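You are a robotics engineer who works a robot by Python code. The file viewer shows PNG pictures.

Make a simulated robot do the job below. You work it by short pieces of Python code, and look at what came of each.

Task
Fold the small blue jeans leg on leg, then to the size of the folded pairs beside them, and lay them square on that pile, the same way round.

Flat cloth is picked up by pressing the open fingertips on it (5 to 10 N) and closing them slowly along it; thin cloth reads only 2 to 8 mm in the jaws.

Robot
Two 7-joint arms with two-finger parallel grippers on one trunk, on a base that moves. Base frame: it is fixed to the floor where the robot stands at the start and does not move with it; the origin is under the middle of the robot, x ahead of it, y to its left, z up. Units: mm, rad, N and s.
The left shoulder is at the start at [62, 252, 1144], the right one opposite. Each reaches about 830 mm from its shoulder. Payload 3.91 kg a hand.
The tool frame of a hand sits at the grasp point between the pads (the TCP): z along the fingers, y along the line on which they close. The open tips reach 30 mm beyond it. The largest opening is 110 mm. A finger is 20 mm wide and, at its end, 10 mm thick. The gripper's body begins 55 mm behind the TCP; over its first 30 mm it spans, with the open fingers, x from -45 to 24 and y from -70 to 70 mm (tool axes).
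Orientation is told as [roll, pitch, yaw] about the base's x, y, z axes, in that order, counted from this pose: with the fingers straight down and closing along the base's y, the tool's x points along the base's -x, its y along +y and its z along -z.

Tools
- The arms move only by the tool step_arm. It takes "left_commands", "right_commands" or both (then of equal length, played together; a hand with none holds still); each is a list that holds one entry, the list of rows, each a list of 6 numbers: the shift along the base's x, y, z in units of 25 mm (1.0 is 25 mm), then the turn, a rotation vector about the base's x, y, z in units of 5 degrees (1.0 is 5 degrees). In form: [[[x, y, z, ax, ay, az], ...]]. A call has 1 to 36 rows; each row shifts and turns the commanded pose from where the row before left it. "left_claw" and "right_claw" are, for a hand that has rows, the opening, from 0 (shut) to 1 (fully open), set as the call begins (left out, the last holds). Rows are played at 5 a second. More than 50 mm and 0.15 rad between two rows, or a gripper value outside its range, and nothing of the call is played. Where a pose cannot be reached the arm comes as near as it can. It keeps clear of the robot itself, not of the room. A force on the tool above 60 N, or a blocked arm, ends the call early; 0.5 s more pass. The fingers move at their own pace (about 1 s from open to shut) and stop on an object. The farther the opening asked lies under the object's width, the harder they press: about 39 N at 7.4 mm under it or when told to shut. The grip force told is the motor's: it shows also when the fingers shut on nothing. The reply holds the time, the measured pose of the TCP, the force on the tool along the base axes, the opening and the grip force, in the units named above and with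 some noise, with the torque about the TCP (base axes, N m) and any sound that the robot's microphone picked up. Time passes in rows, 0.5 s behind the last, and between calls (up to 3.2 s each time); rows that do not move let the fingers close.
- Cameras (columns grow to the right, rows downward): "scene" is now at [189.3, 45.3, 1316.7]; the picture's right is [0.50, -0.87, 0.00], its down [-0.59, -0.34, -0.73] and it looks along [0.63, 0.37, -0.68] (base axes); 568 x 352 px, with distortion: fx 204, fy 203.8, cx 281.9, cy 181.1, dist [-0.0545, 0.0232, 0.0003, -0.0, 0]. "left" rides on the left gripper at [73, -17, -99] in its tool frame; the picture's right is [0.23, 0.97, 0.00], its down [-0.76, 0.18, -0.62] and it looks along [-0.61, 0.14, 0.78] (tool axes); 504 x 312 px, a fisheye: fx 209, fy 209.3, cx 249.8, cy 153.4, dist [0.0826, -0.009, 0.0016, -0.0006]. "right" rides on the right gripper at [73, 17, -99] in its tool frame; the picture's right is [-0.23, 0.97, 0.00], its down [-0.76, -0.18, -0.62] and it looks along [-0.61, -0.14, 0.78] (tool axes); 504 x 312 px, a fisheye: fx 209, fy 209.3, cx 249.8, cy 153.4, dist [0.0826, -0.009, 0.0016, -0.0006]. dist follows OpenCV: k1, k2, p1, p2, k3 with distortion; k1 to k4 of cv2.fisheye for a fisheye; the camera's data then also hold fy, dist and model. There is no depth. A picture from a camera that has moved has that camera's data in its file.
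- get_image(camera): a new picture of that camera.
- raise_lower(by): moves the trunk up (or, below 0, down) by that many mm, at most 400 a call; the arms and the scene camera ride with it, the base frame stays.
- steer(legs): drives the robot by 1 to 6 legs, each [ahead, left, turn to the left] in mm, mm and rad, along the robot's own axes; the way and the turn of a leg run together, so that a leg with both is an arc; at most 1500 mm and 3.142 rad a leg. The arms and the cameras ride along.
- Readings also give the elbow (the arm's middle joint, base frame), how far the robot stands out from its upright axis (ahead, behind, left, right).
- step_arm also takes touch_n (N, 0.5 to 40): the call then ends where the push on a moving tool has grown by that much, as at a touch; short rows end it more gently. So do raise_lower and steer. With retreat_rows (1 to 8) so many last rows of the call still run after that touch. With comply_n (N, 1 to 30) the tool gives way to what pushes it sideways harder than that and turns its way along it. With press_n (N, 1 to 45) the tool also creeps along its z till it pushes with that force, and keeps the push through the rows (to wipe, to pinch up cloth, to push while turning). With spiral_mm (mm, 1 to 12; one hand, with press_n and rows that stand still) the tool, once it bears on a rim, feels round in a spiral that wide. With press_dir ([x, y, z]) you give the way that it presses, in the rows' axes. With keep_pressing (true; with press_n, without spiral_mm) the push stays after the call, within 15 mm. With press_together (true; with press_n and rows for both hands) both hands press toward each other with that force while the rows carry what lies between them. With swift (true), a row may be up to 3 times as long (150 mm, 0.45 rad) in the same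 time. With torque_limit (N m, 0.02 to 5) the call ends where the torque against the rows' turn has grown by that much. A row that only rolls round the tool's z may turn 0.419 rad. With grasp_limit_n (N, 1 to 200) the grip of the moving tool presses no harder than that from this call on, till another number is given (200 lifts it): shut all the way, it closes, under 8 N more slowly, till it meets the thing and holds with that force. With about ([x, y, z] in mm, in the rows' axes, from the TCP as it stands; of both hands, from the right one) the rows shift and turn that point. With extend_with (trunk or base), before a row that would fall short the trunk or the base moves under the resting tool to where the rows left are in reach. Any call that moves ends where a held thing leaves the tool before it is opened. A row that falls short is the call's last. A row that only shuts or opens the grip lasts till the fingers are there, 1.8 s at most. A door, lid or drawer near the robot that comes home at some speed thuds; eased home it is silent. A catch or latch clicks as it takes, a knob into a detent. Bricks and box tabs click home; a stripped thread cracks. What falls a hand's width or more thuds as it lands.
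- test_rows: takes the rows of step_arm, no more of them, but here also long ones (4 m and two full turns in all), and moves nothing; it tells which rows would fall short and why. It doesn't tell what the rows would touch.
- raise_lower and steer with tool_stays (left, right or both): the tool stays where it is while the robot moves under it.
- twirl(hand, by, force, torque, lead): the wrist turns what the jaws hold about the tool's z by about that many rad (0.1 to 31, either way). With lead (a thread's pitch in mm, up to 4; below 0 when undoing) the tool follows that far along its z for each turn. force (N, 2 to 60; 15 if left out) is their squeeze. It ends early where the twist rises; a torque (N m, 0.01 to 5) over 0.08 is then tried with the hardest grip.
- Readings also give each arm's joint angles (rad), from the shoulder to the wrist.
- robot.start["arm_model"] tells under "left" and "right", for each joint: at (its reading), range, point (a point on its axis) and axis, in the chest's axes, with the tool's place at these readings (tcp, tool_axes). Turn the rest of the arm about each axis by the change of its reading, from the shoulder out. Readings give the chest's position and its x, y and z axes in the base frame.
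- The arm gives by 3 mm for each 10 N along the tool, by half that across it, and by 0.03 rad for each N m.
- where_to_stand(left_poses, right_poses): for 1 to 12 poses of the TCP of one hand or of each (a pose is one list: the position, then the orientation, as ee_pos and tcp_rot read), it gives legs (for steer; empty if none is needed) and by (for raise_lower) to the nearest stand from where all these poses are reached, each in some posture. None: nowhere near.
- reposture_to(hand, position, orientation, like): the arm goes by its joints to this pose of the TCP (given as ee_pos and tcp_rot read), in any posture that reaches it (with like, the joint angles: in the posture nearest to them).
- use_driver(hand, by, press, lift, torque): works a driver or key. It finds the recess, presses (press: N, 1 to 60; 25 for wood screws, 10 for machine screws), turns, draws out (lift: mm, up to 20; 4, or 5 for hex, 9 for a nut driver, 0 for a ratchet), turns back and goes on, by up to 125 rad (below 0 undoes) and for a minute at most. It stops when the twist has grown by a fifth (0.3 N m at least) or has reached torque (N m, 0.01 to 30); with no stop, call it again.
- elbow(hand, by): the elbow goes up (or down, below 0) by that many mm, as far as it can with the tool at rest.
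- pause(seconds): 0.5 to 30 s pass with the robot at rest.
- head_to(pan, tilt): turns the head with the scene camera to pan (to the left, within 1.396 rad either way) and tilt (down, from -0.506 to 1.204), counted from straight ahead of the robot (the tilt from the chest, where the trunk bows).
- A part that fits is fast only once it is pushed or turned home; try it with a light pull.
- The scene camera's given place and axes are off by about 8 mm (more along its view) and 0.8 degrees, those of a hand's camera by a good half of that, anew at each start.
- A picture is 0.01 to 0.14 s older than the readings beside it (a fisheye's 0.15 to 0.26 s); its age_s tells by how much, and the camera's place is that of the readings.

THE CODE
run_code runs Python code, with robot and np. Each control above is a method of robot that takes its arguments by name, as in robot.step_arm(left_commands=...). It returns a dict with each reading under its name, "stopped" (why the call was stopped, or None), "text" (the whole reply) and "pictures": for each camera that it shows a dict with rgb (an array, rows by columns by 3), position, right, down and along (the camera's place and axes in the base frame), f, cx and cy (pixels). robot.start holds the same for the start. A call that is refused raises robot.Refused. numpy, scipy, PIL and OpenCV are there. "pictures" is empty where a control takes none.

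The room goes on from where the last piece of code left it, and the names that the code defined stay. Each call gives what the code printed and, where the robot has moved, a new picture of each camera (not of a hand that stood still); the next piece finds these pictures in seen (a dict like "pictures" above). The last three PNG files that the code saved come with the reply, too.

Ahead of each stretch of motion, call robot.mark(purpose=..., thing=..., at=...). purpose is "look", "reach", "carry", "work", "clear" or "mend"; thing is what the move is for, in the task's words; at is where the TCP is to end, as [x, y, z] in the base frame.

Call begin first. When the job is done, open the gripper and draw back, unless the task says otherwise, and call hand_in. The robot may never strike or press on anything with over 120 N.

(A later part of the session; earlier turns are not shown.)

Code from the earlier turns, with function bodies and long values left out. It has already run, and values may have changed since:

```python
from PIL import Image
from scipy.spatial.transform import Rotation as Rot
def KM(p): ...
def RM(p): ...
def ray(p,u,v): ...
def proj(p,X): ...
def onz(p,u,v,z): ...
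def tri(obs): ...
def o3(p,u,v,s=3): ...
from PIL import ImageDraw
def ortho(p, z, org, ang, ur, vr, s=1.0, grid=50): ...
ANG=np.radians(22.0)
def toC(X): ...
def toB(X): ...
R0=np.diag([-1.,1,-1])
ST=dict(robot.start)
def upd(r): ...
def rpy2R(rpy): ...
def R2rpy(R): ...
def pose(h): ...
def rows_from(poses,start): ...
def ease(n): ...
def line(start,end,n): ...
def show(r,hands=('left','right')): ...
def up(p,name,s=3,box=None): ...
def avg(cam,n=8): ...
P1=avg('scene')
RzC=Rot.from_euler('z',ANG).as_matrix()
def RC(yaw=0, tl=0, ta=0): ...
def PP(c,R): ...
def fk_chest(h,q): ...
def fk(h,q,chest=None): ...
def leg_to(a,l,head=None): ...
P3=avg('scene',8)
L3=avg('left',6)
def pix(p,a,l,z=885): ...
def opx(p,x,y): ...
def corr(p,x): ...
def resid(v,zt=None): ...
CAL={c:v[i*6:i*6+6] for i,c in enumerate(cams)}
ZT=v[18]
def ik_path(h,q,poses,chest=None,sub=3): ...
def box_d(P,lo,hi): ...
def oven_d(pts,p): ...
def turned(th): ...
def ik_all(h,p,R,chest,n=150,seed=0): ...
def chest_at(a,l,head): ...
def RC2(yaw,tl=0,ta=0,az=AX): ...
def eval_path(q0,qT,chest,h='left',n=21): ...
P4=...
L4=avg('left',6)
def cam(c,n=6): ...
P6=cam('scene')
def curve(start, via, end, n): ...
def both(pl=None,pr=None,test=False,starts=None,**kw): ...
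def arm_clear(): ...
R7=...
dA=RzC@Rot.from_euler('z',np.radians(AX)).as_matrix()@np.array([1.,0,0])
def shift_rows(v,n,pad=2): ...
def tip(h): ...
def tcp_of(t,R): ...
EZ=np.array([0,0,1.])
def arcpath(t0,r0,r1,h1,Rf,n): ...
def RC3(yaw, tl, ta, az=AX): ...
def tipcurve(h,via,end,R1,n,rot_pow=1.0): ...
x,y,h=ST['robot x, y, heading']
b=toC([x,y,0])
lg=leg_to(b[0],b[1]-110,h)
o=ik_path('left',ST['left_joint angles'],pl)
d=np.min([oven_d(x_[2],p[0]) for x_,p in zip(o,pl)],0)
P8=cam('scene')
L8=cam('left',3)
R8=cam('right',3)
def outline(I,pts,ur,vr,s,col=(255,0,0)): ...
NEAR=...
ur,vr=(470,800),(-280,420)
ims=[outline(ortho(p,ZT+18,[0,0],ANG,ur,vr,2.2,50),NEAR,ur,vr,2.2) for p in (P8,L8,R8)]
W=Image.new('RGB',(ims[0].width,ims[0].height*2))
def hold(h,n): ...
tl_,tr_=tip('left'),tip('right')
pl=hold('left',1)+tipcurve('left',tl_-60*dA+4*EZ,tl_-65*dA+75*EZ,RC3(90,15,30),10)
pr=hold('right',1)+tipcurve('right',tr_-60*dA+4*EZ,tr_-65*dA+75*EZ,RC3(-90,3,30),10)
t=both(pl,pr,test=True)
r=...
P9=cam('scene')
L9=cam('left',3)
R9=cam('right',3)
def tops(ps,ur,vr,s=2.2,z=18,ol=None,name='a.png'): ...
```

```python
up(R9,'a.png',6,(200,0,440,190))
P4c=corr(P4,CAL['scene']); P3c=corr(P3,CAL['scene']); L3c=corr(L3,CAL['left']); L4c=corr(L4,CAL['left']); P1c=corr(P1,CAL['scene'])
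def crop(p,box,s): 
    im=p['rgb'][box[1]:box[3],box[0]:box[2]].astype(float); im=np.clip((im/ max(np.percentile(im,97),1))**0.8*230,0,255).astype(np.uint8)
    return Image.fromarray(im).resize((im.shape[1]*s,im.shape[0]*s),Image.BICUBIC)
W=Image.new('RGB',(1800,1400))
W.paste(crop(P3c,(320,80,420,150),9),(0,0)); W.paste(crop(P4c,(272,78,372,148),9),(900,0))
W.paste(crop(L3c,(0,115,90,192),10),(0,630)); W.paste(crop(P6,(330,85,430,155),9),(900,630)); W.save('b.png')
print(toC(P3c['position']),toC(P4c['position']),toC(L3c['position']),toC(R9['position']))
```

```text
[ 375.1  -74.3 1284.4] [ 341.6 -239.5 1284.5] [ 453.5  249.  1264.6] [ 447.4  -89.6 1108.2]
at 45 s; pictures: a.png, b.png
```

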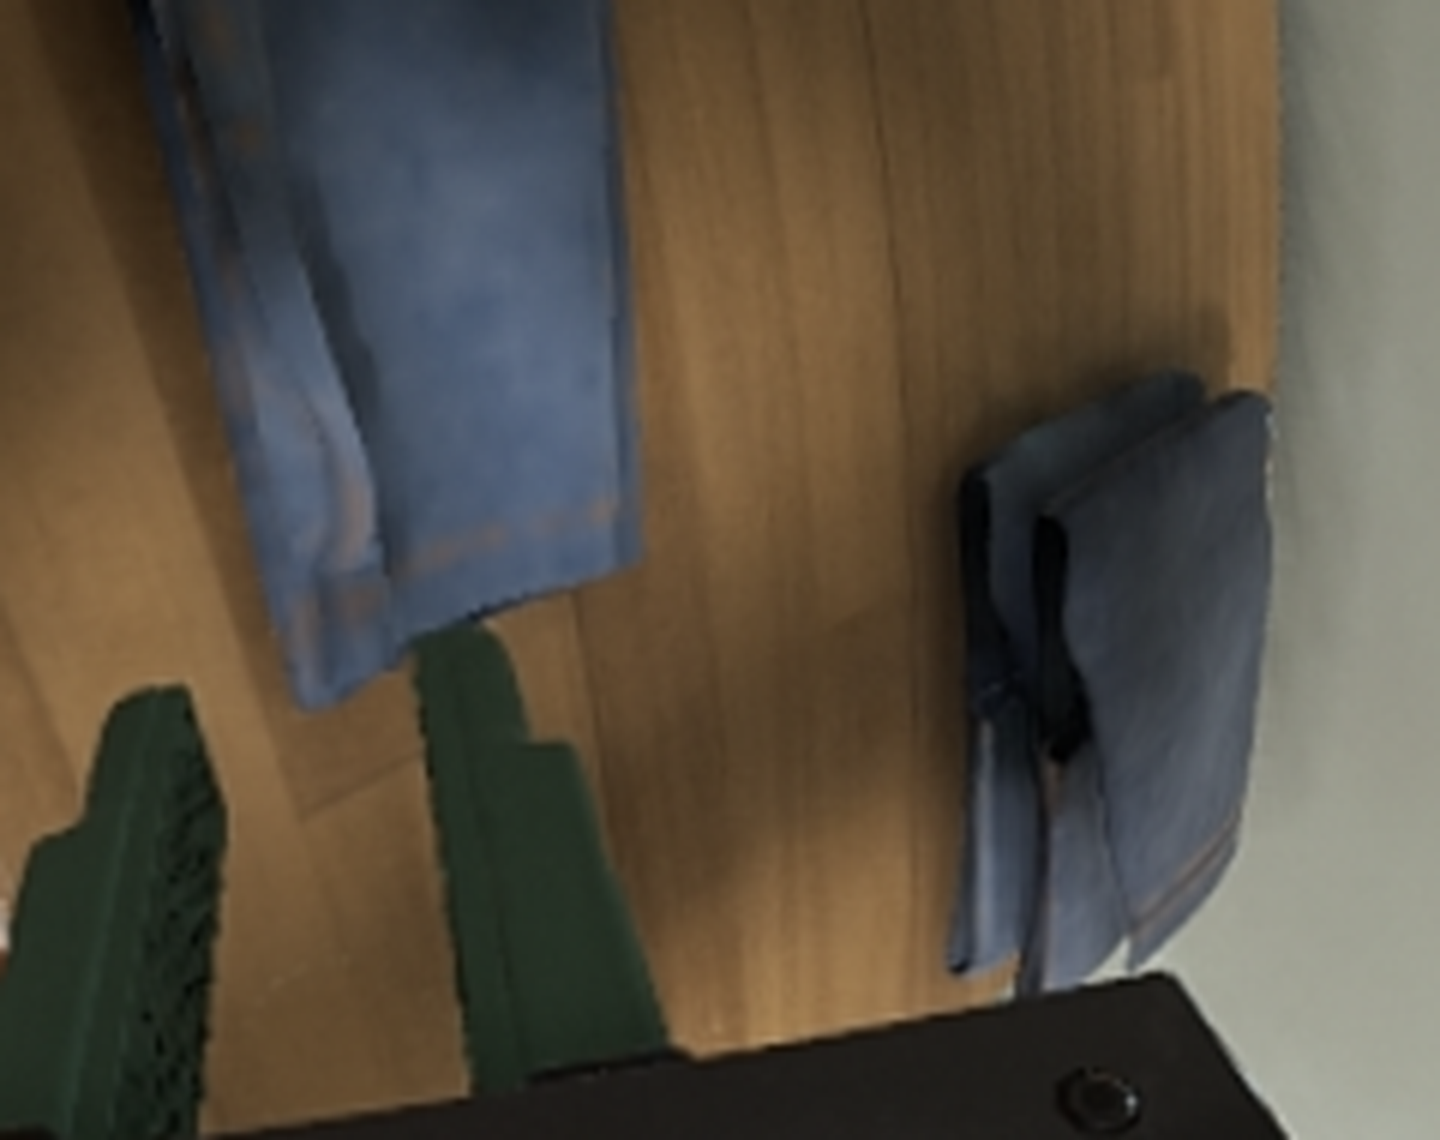

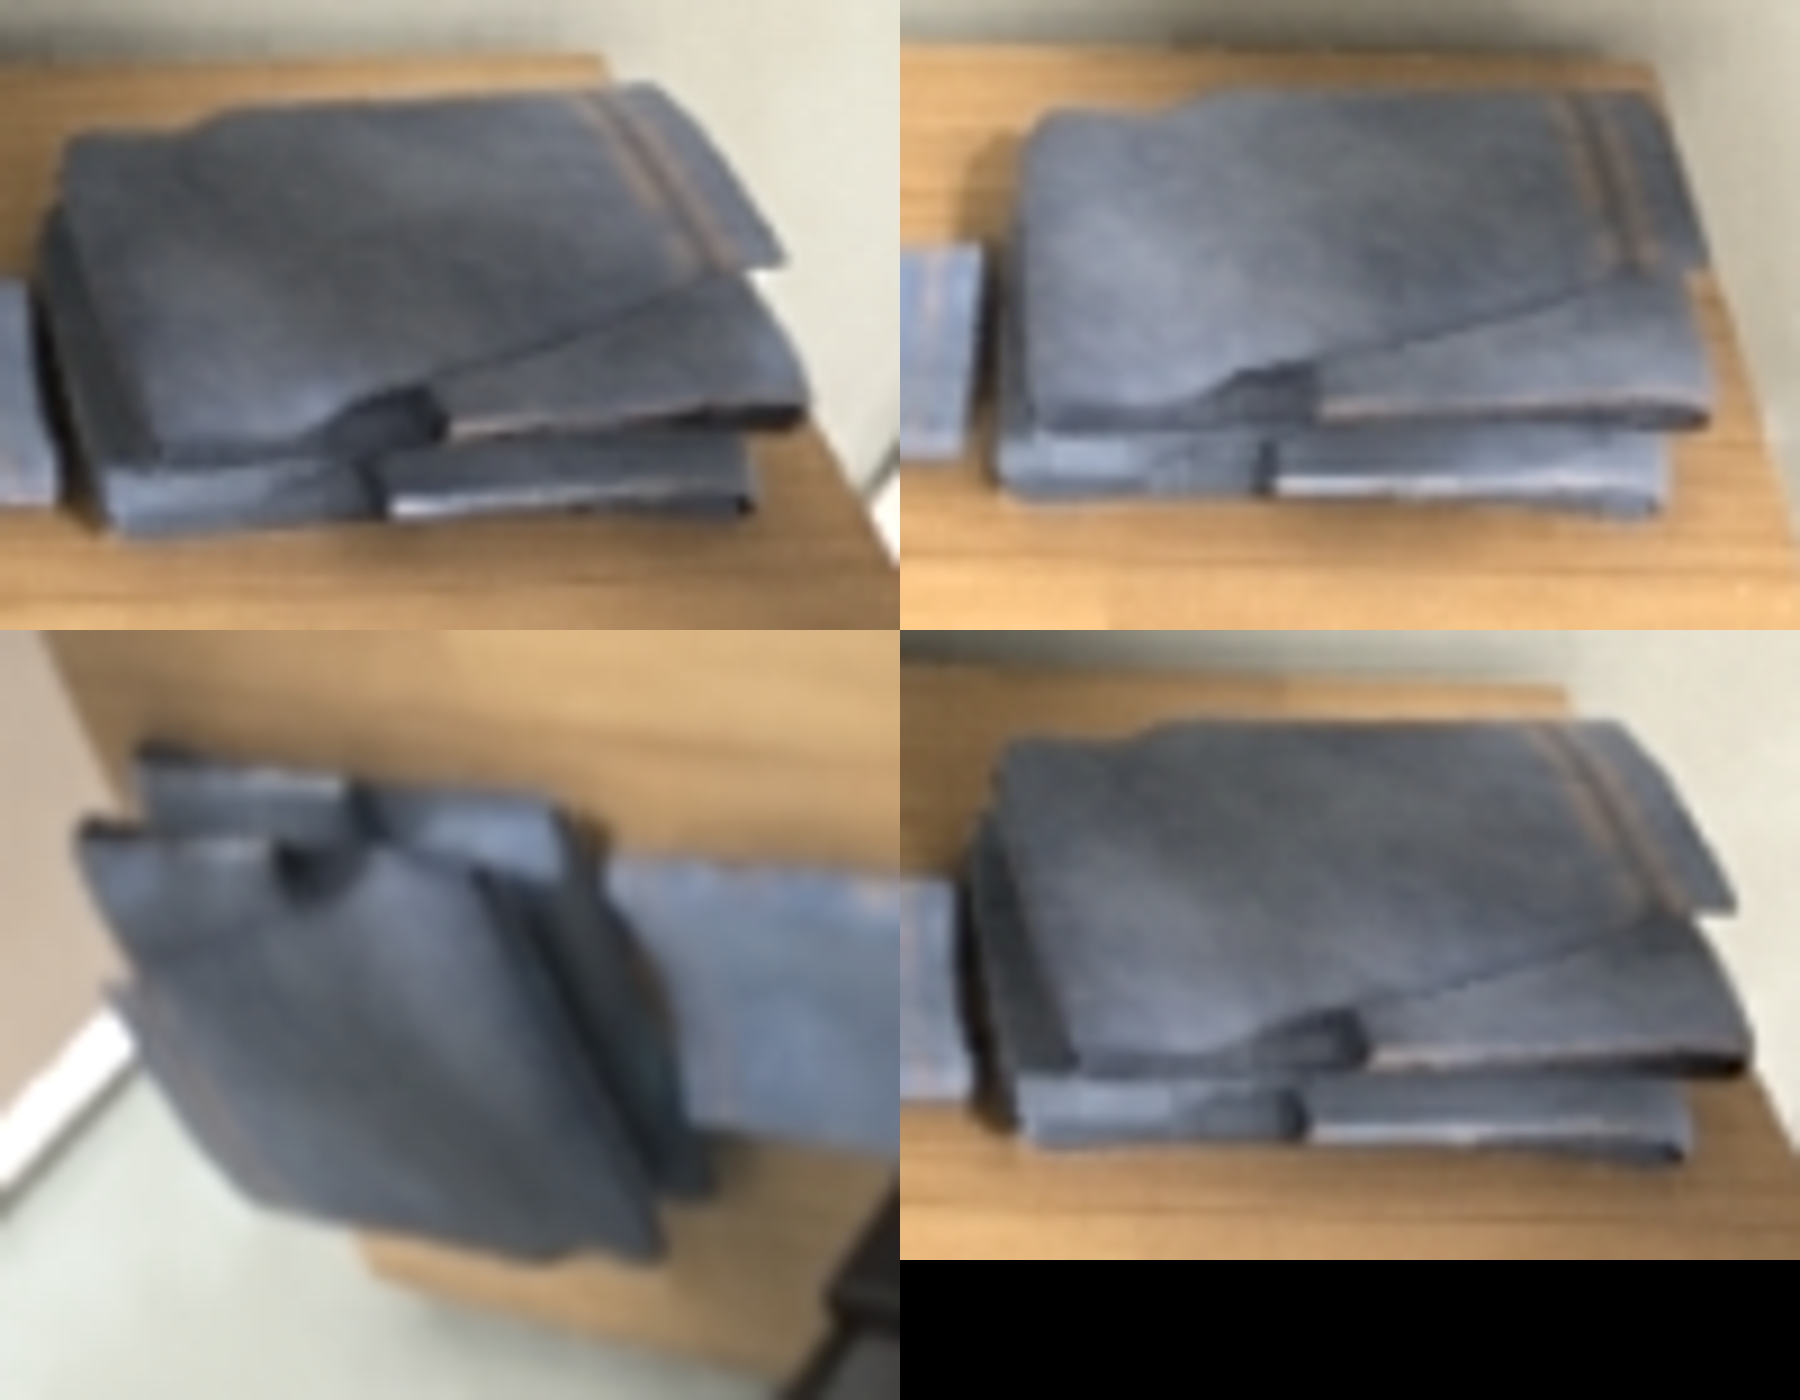

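```python
def oc(p,org,s,x,y): return (p,org[0]+(x+.5)/s-.5,org[1]+(y+.5)/s-.5)
A_=lambda x,y:oc(P3c,(320,80),9,x,y); B_=lambda x,y:oc(P4c,(272,78),9,x,y); C_=lambda x,y:oc(L3c,(0,115),10,x,y); D_=lambda x,y:oc(R9,(200,0),6,x,y)
PT={'waist near':[A_(787,262),B_(808,268),C_(103,360),D_(1132,970)],
'waist far':[A_(655,83),B_(750,92),C_(255,570)],
'top near-left':[A_(152,450),B_(140,415),C_(480,240),D_(1045,520)],
'top far-left':[A_(75,135),B_(145,118),C_(660,620),D_(1265,400)],
'top near-right':[A_(803,412),B_(806,412),C_(80,195)],
'top hem':[A_(445,428),B_(420,412),C_(272,215),D_(1052,765)],
'bot near-left':[A_(115,520),B_(108,485),C_(555,172),D_(968,478)],
'bot near-right':[A_(750,505),B_(760,505),C_(140,120),D_(957,968)],
'bot hem':[A_(390,508),B_(378,485),C_(345,150),D_(987,722)]}
for n,o in PT.items():
    X,e=tri(o); print(n,toC(X),np.abs(e).max())
R7b=R7
tops([P4c,P6],(720,980),(-500,-200),3.0,52,None,'a.png')
```

```text
waist near [ 814.8 -449.7  931.9] 2.3
waist far [ 919.5 -455.6  919.9] 0.5
top near-left [ 760.4 -246.   915. ] 1.3
top far-left [ 901.9 -248.2  919.6] 2.0
top near-right [ 766.  -445.5  913.2] 0.5
top hem [ 755.8 -327.1  922.6] 1.8
bot near-left [ 756.3 -237.4  890.3] 1.5
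bot near-right [ 756.1 -436.3  887.7] 2.2
bot hem [ 750.7 -317.4  898.3] 2.8
at 45 s; pictures: a.png
```

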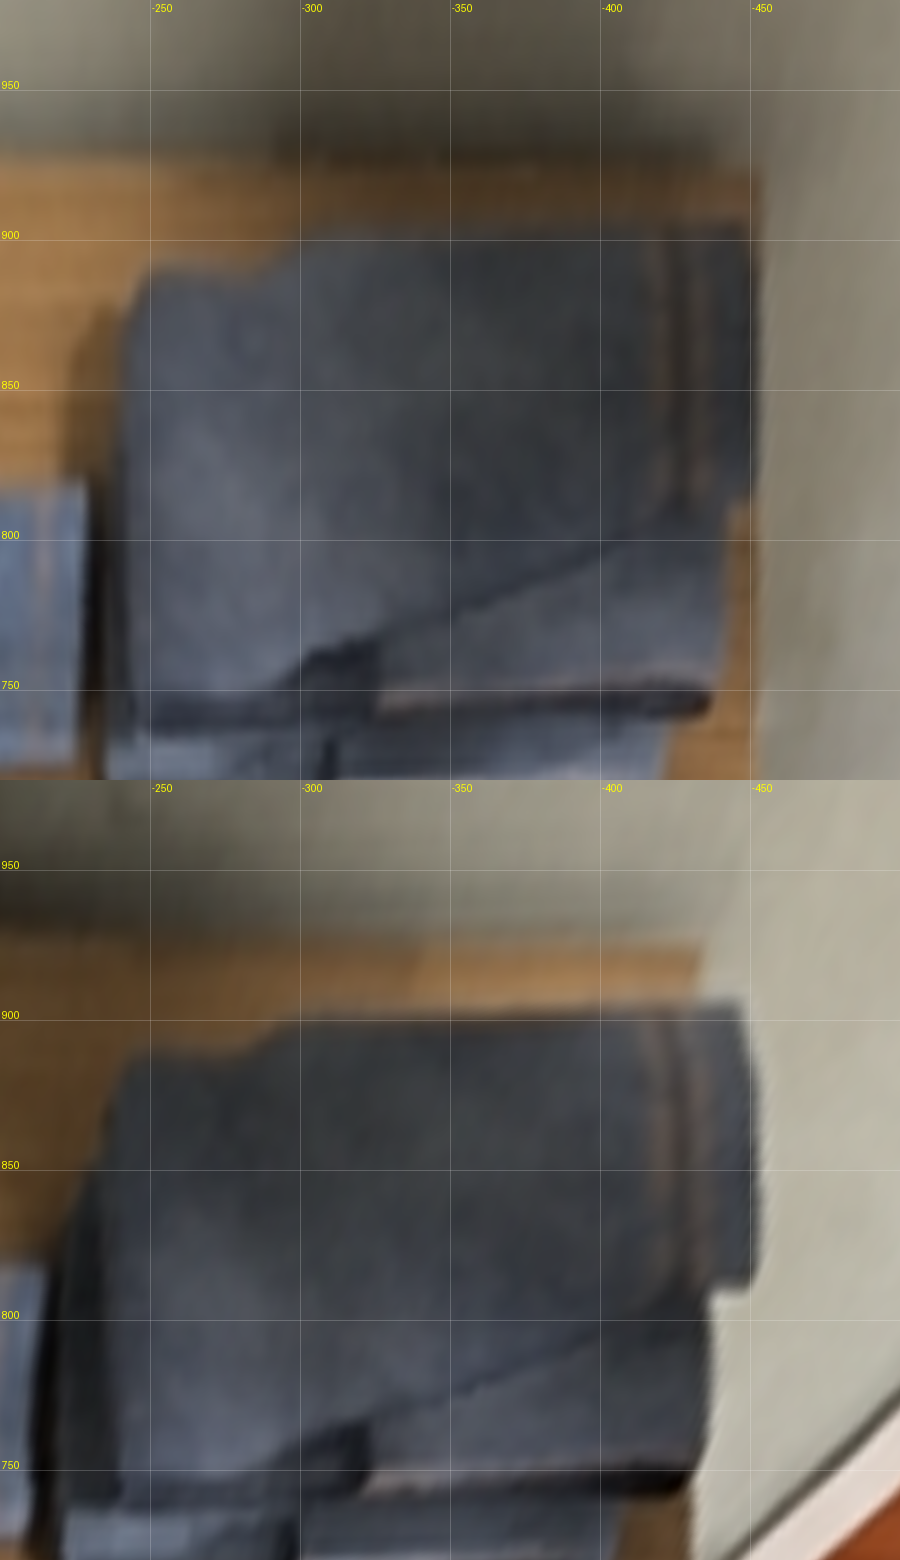

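```python
def RC4(tl,ta,az=-4.0,yaw=0):
    # yaw 0: closing along the leg. lean ahead about the closing axis first, then roll sideways
    return Rot.from_euler('z',np.radians(az)).as_matrix()@RzC@Rot.from_euler('x',np.radians(tl)).as_matrix()@Rot.from_euler('y',-np.radians(ta)).as_matrix()@Rot.from_euler('z',np.radians(yaw)).as_matrix()@R0
RH=RC4(8,0)
pl=tipcurve('left',toB([570,0,1060]),toB([576,-197,935]),RH,22)
pr=tipcurve('right',toB([470,-400,1040]),toB([480,-590,1030]),RC4(15,10,0),16); pr=pr+[pr[-1]]*6
t=both(pl,pr,test=True); print(t)
o=ik_path('left',ST['left_joint angles'],pl); d=np.min([oven_d(x_[2],p[0]) for x_,p in zip(o,pl)],0); print(d,np.array2string(o[-1][0],precision=2))
if 'every row' in t and d.min()>90:
    robot.mark(purpose='reach',thing='both hems of the small blue jeans',at=pl[-1][0].tolist())
    r=both(pl,pr,left_claw=44/110,right_claw=60/110); arm_clear()
    P10=cam('scene'); L10=cam('left',4); tops([P10],(490,760),(-280,420),2.0,18,NEAR,'a.png'); tops([L10],(490,680),(-290,-90),5,12,None,'b.png'); up(L10,'c.png')
```

```text
every row is in reach
[178.8 167.9 137.6 105.7] [ 2.2   0.01 -1.79  1.27  1.74 -1.54  1.14]
stopped: None t 50.1
left C [ 575.6 -201.1  964.2] rpy [ 7.8 -0.1 18.1] F [-0.1, 0.3, 0.0] gap 44.4 0.0 elbowC [ 437.3   46.6 1198.1]
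right C [ 474.5 -597.1 1058.2] rpy [15.3 -9.6 19.3] F [-0.2, -0.1, -0.4] gap 59.7 0.0 elbowC [ 170.4 -768.9 1155.9]
left q [ 2.23  0.02 -1.82  1.28  1.77 -1.52  1.14] oven [355.5 355.5 434.3 600.3] right q [ 2.35  1.51 -1.59  2.   -1.29  1.55 -2.58] chest [  94.9 -187.4 1149.8]
at 50 s; pictures: scene, right, left, a.png, b.png, c.png
```

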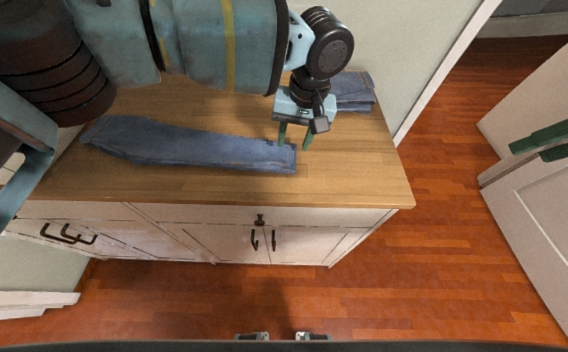

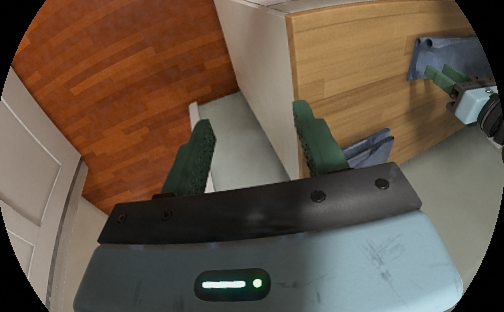

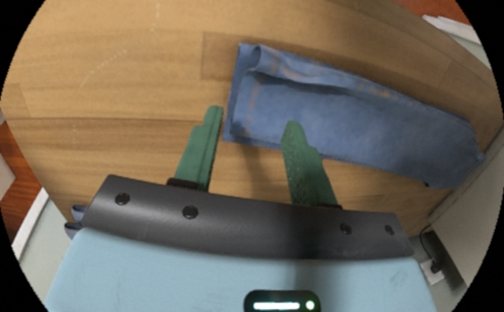

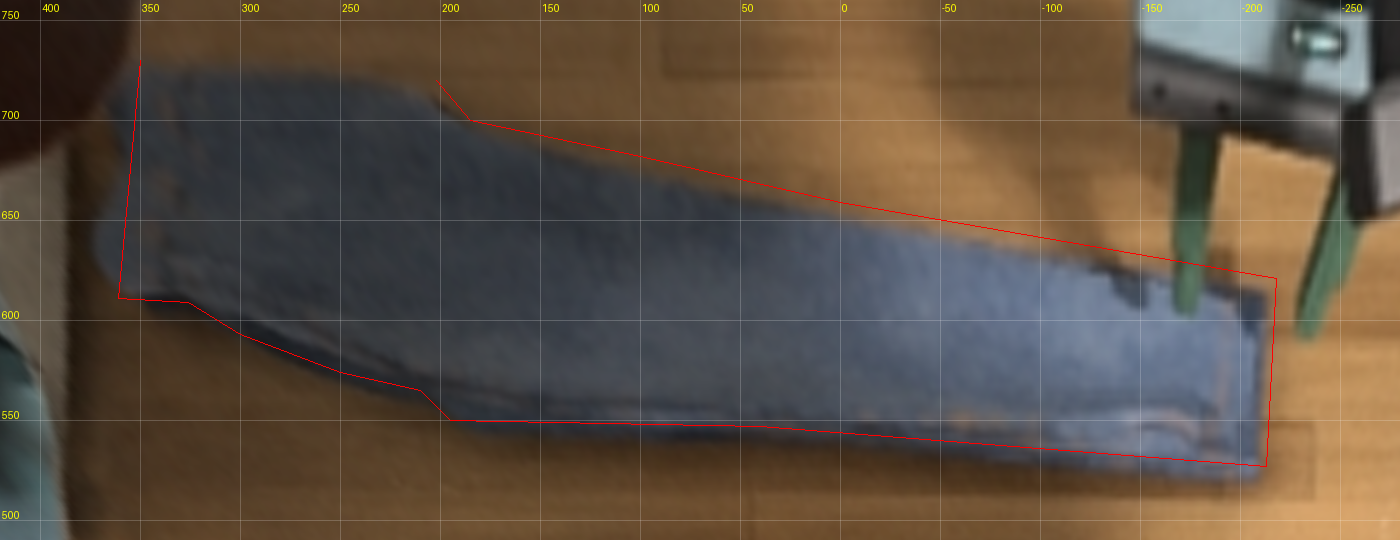

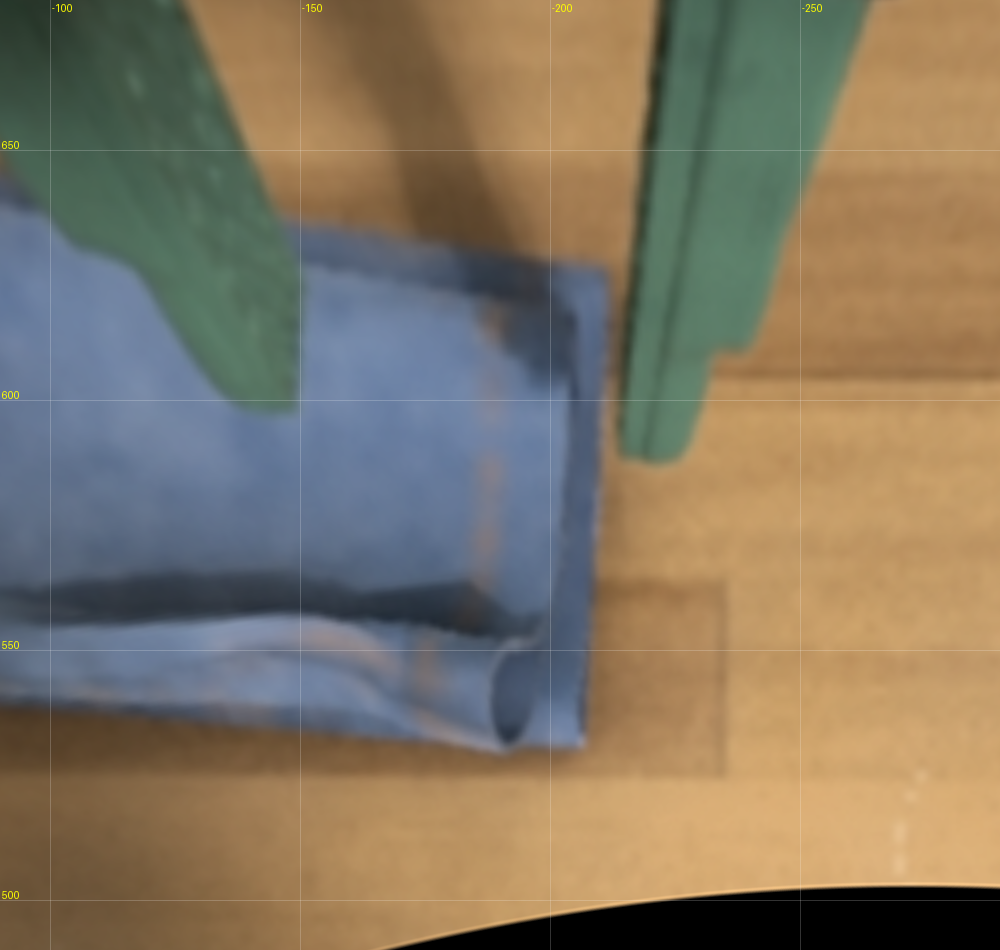

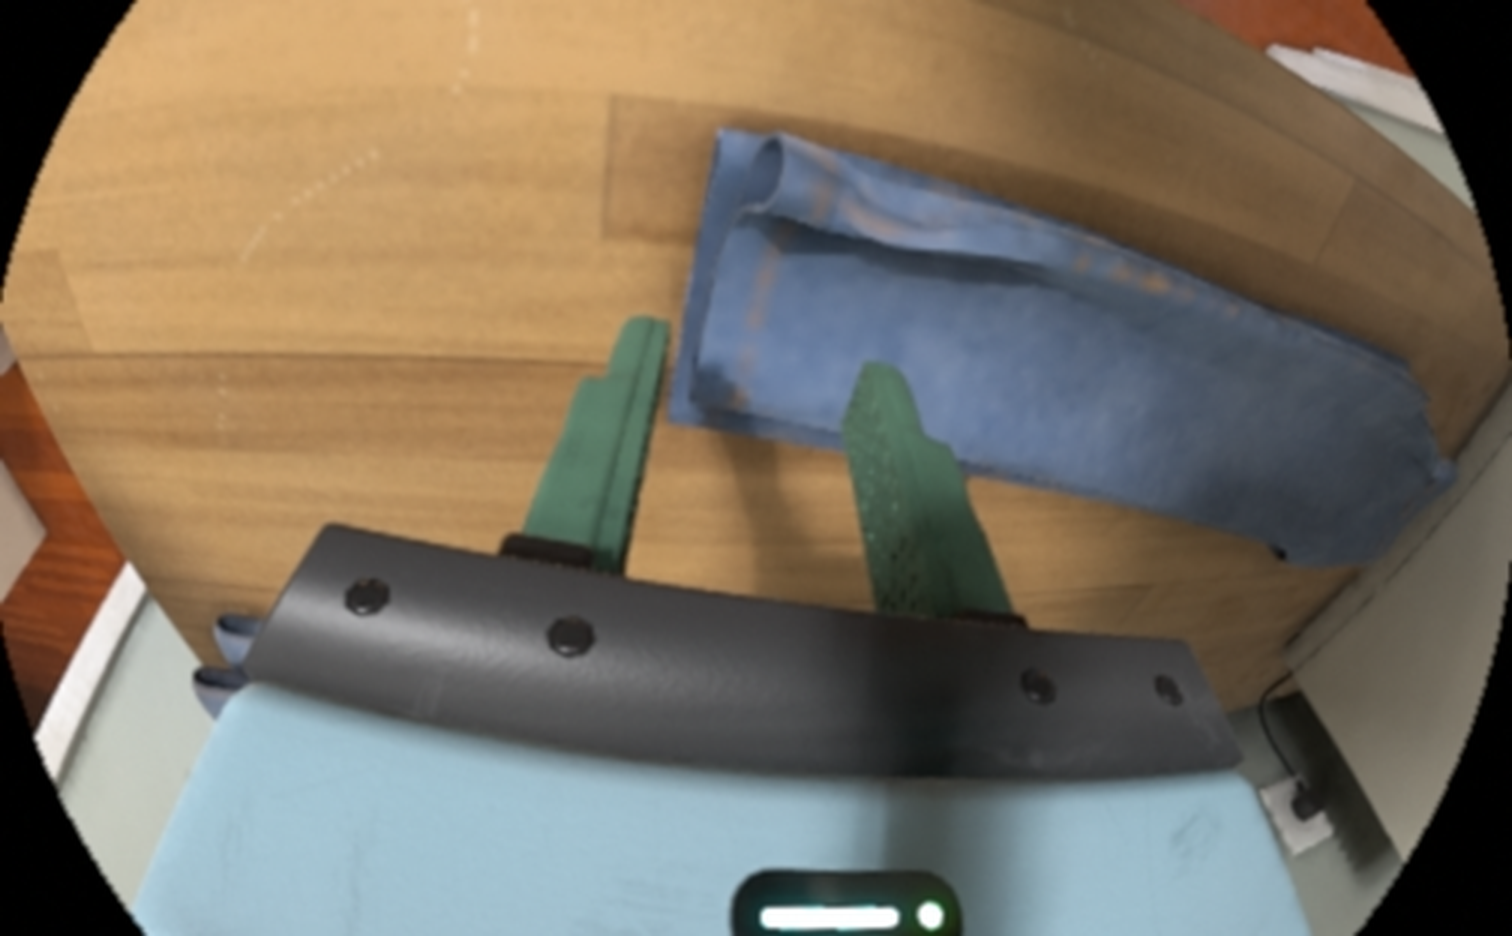

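```python
robot.mark(purpose='reach',thing='both hems of the small blue jeans',at=toB([580,-198,914]).tolist())
r=both(line(pose('left'),tcp_of(toB([581,-194,893]),RH),6))
if not r['stopped']:
    r=upd(robot.step_arm(left_commands=[[[0.]*6]*5],press_n=7)); show(r,['left']); print(toC(tip('left')))
    La=cam('left',3); up(La,'a.png',5,(130,20,380,200))
dL=RzC@Rot.from_euler('z',np.radians(-4)).as_matrix()@np.array([0,1.,0])
if not r['stopped'] and r['left_wrist_force'][2]>4:
    robot.mark(purpose='work',thing='pinch both hems of the small blue jeans',at=(pose('left')[0]+17*dL).tolist())
    r=upd(robot.step_arm(left_commands=shift_rows(17*dL,5,2),left_claw=0,press_n=7,grasp_limit_n=30)); show(r,['left']); print(toC(tip('left')))
    Lb=cam('left',3); up(Lb,'b.png',5,(130,20,380,200)); up(cam('scene',4),'c.png',8,(220,110,350,190))
```

```text
stopped: None t 51.6
left C [ 580.6 -198.   923.1] rpy [ 7.9 -0.2 18.1] F [-0.2, 0.0, 0.1] gap 44.4 0.1 elbowC [ 439.4   43.5 1177. ]
right C [ 474.4 -597.1 1058.3] rpy [15.3 -9.6 19.3] F [-0.4, -0.2, -0.3] gap 59.7 0.0 elbowC [ 170.3 -768.7 1157. ]
stopped: None t 52.9
left C [ 581.2 -197.   916.8] rpy [ 7.7  0.2 18.1] F [-0.5, -0.3, 8.6] gap 44.4 0.0 elbowC [ 440.7   44.2 1172.1]
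[ 581.4 -193.   887.1]
stopped: None t 54.4
left C [ 582.2 -180.5  916.5] rpy [ 8.1 -0.3 17.8] F [0.9, -1.4, 7.0] gap 4.9 23.9 elbowC [ 440.8   60.3 1173.8]
[ 582.6 -176.3  886.8]
at 54 s; pictures: scene, left, a.png, b.png, c.png
```

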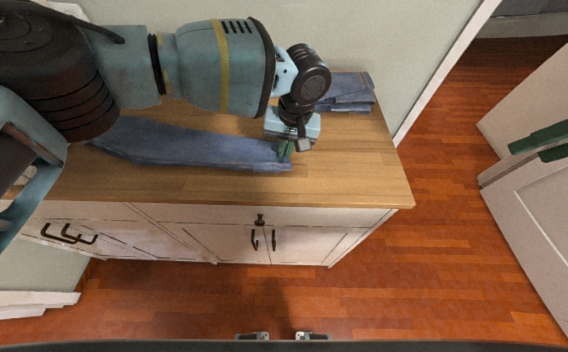

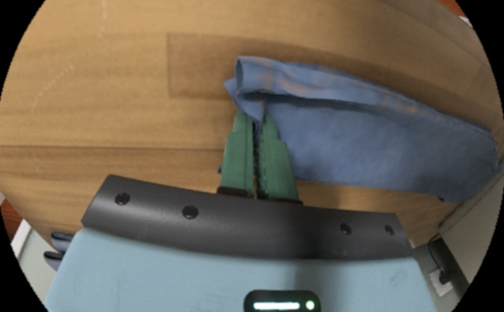

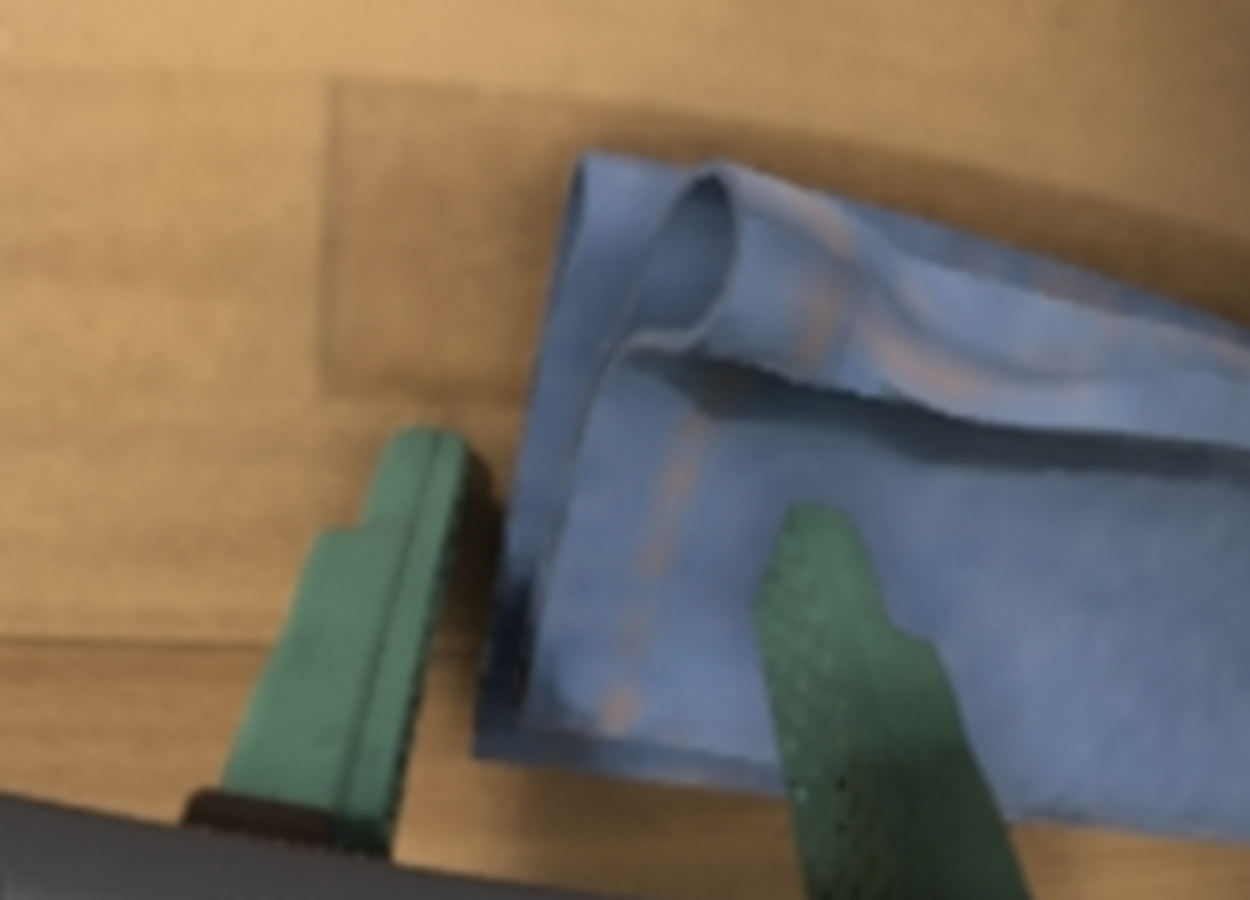

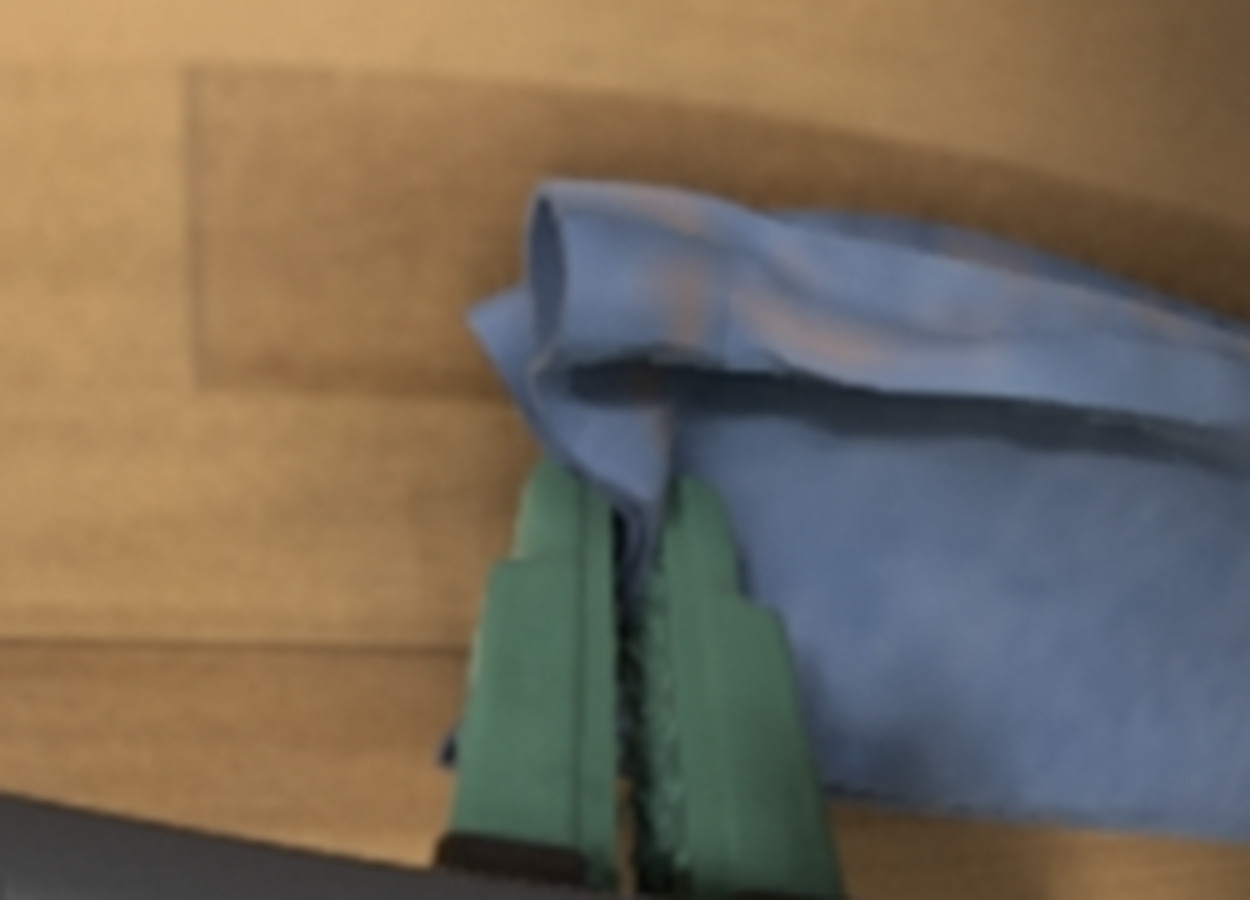

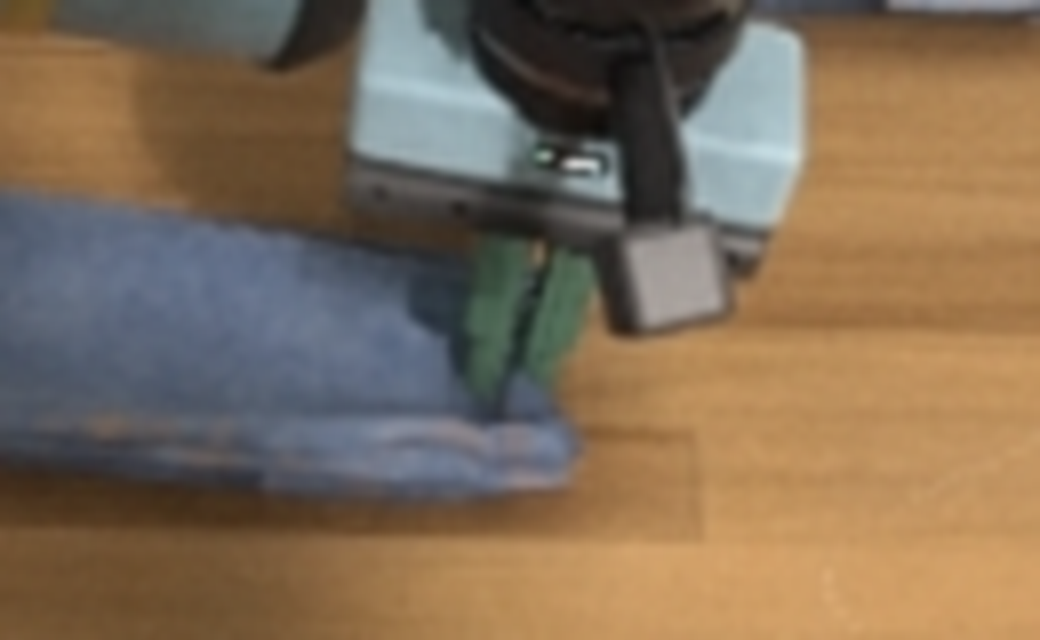

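```python
pl=tipcurve('left',toB([581,-195,908]),toB([576,-276,910]),RC4(5,0),10)
t=both(pl,None,test=True); print(t)
if 'every row' in t:
    robot.mark(purpose='work',thing='draw the small blue jeans clear of the oven to fold the hems in',at=pl[-1][0].tolist())
    r=both(pl); arm_clear()
    P11=cam('scene'); L11=cam('left',4); R11=cam('right',4); tops([P11,L11],(490,760),(-350,350),2.0,14,[(a,l-100) for a,l in NEAR],'a.png'); up(L11,'b.png',5,(130,20,500,200)); up(R11,'c.png',8,(360,10,504,130))
```

```text
every row is in reach
stopped: None t 56.8
left C [ 575.9 -278.1  937.3] rpy [ 5.1  0.5 18.2] F [-0.3, 0.8, -0.1] gap 4.3 38.6 elbowC [ 427.8  -27.4 1167. ]
right C [ 474.3 -596.9 1058.4] rpy [15.3 -9.6 19.3] F [-0.1, -0.2, -0.4] gap 59.7 0.0 elbowC [ 170.3 -768.7 1157. ]
left q [ 2.13 -0.21 -1.8   1.    1.75 -1.5   1.1 ] oven [424.4 430.1 505.6 677.8] right q [ 2.35  1.51 -1.6   2.   -1.29  1.54 -2.58] chest [  94.5 -187.4 1151.4]
at 57 s; pictures: scene, left, a.png, b.png, c.png
```

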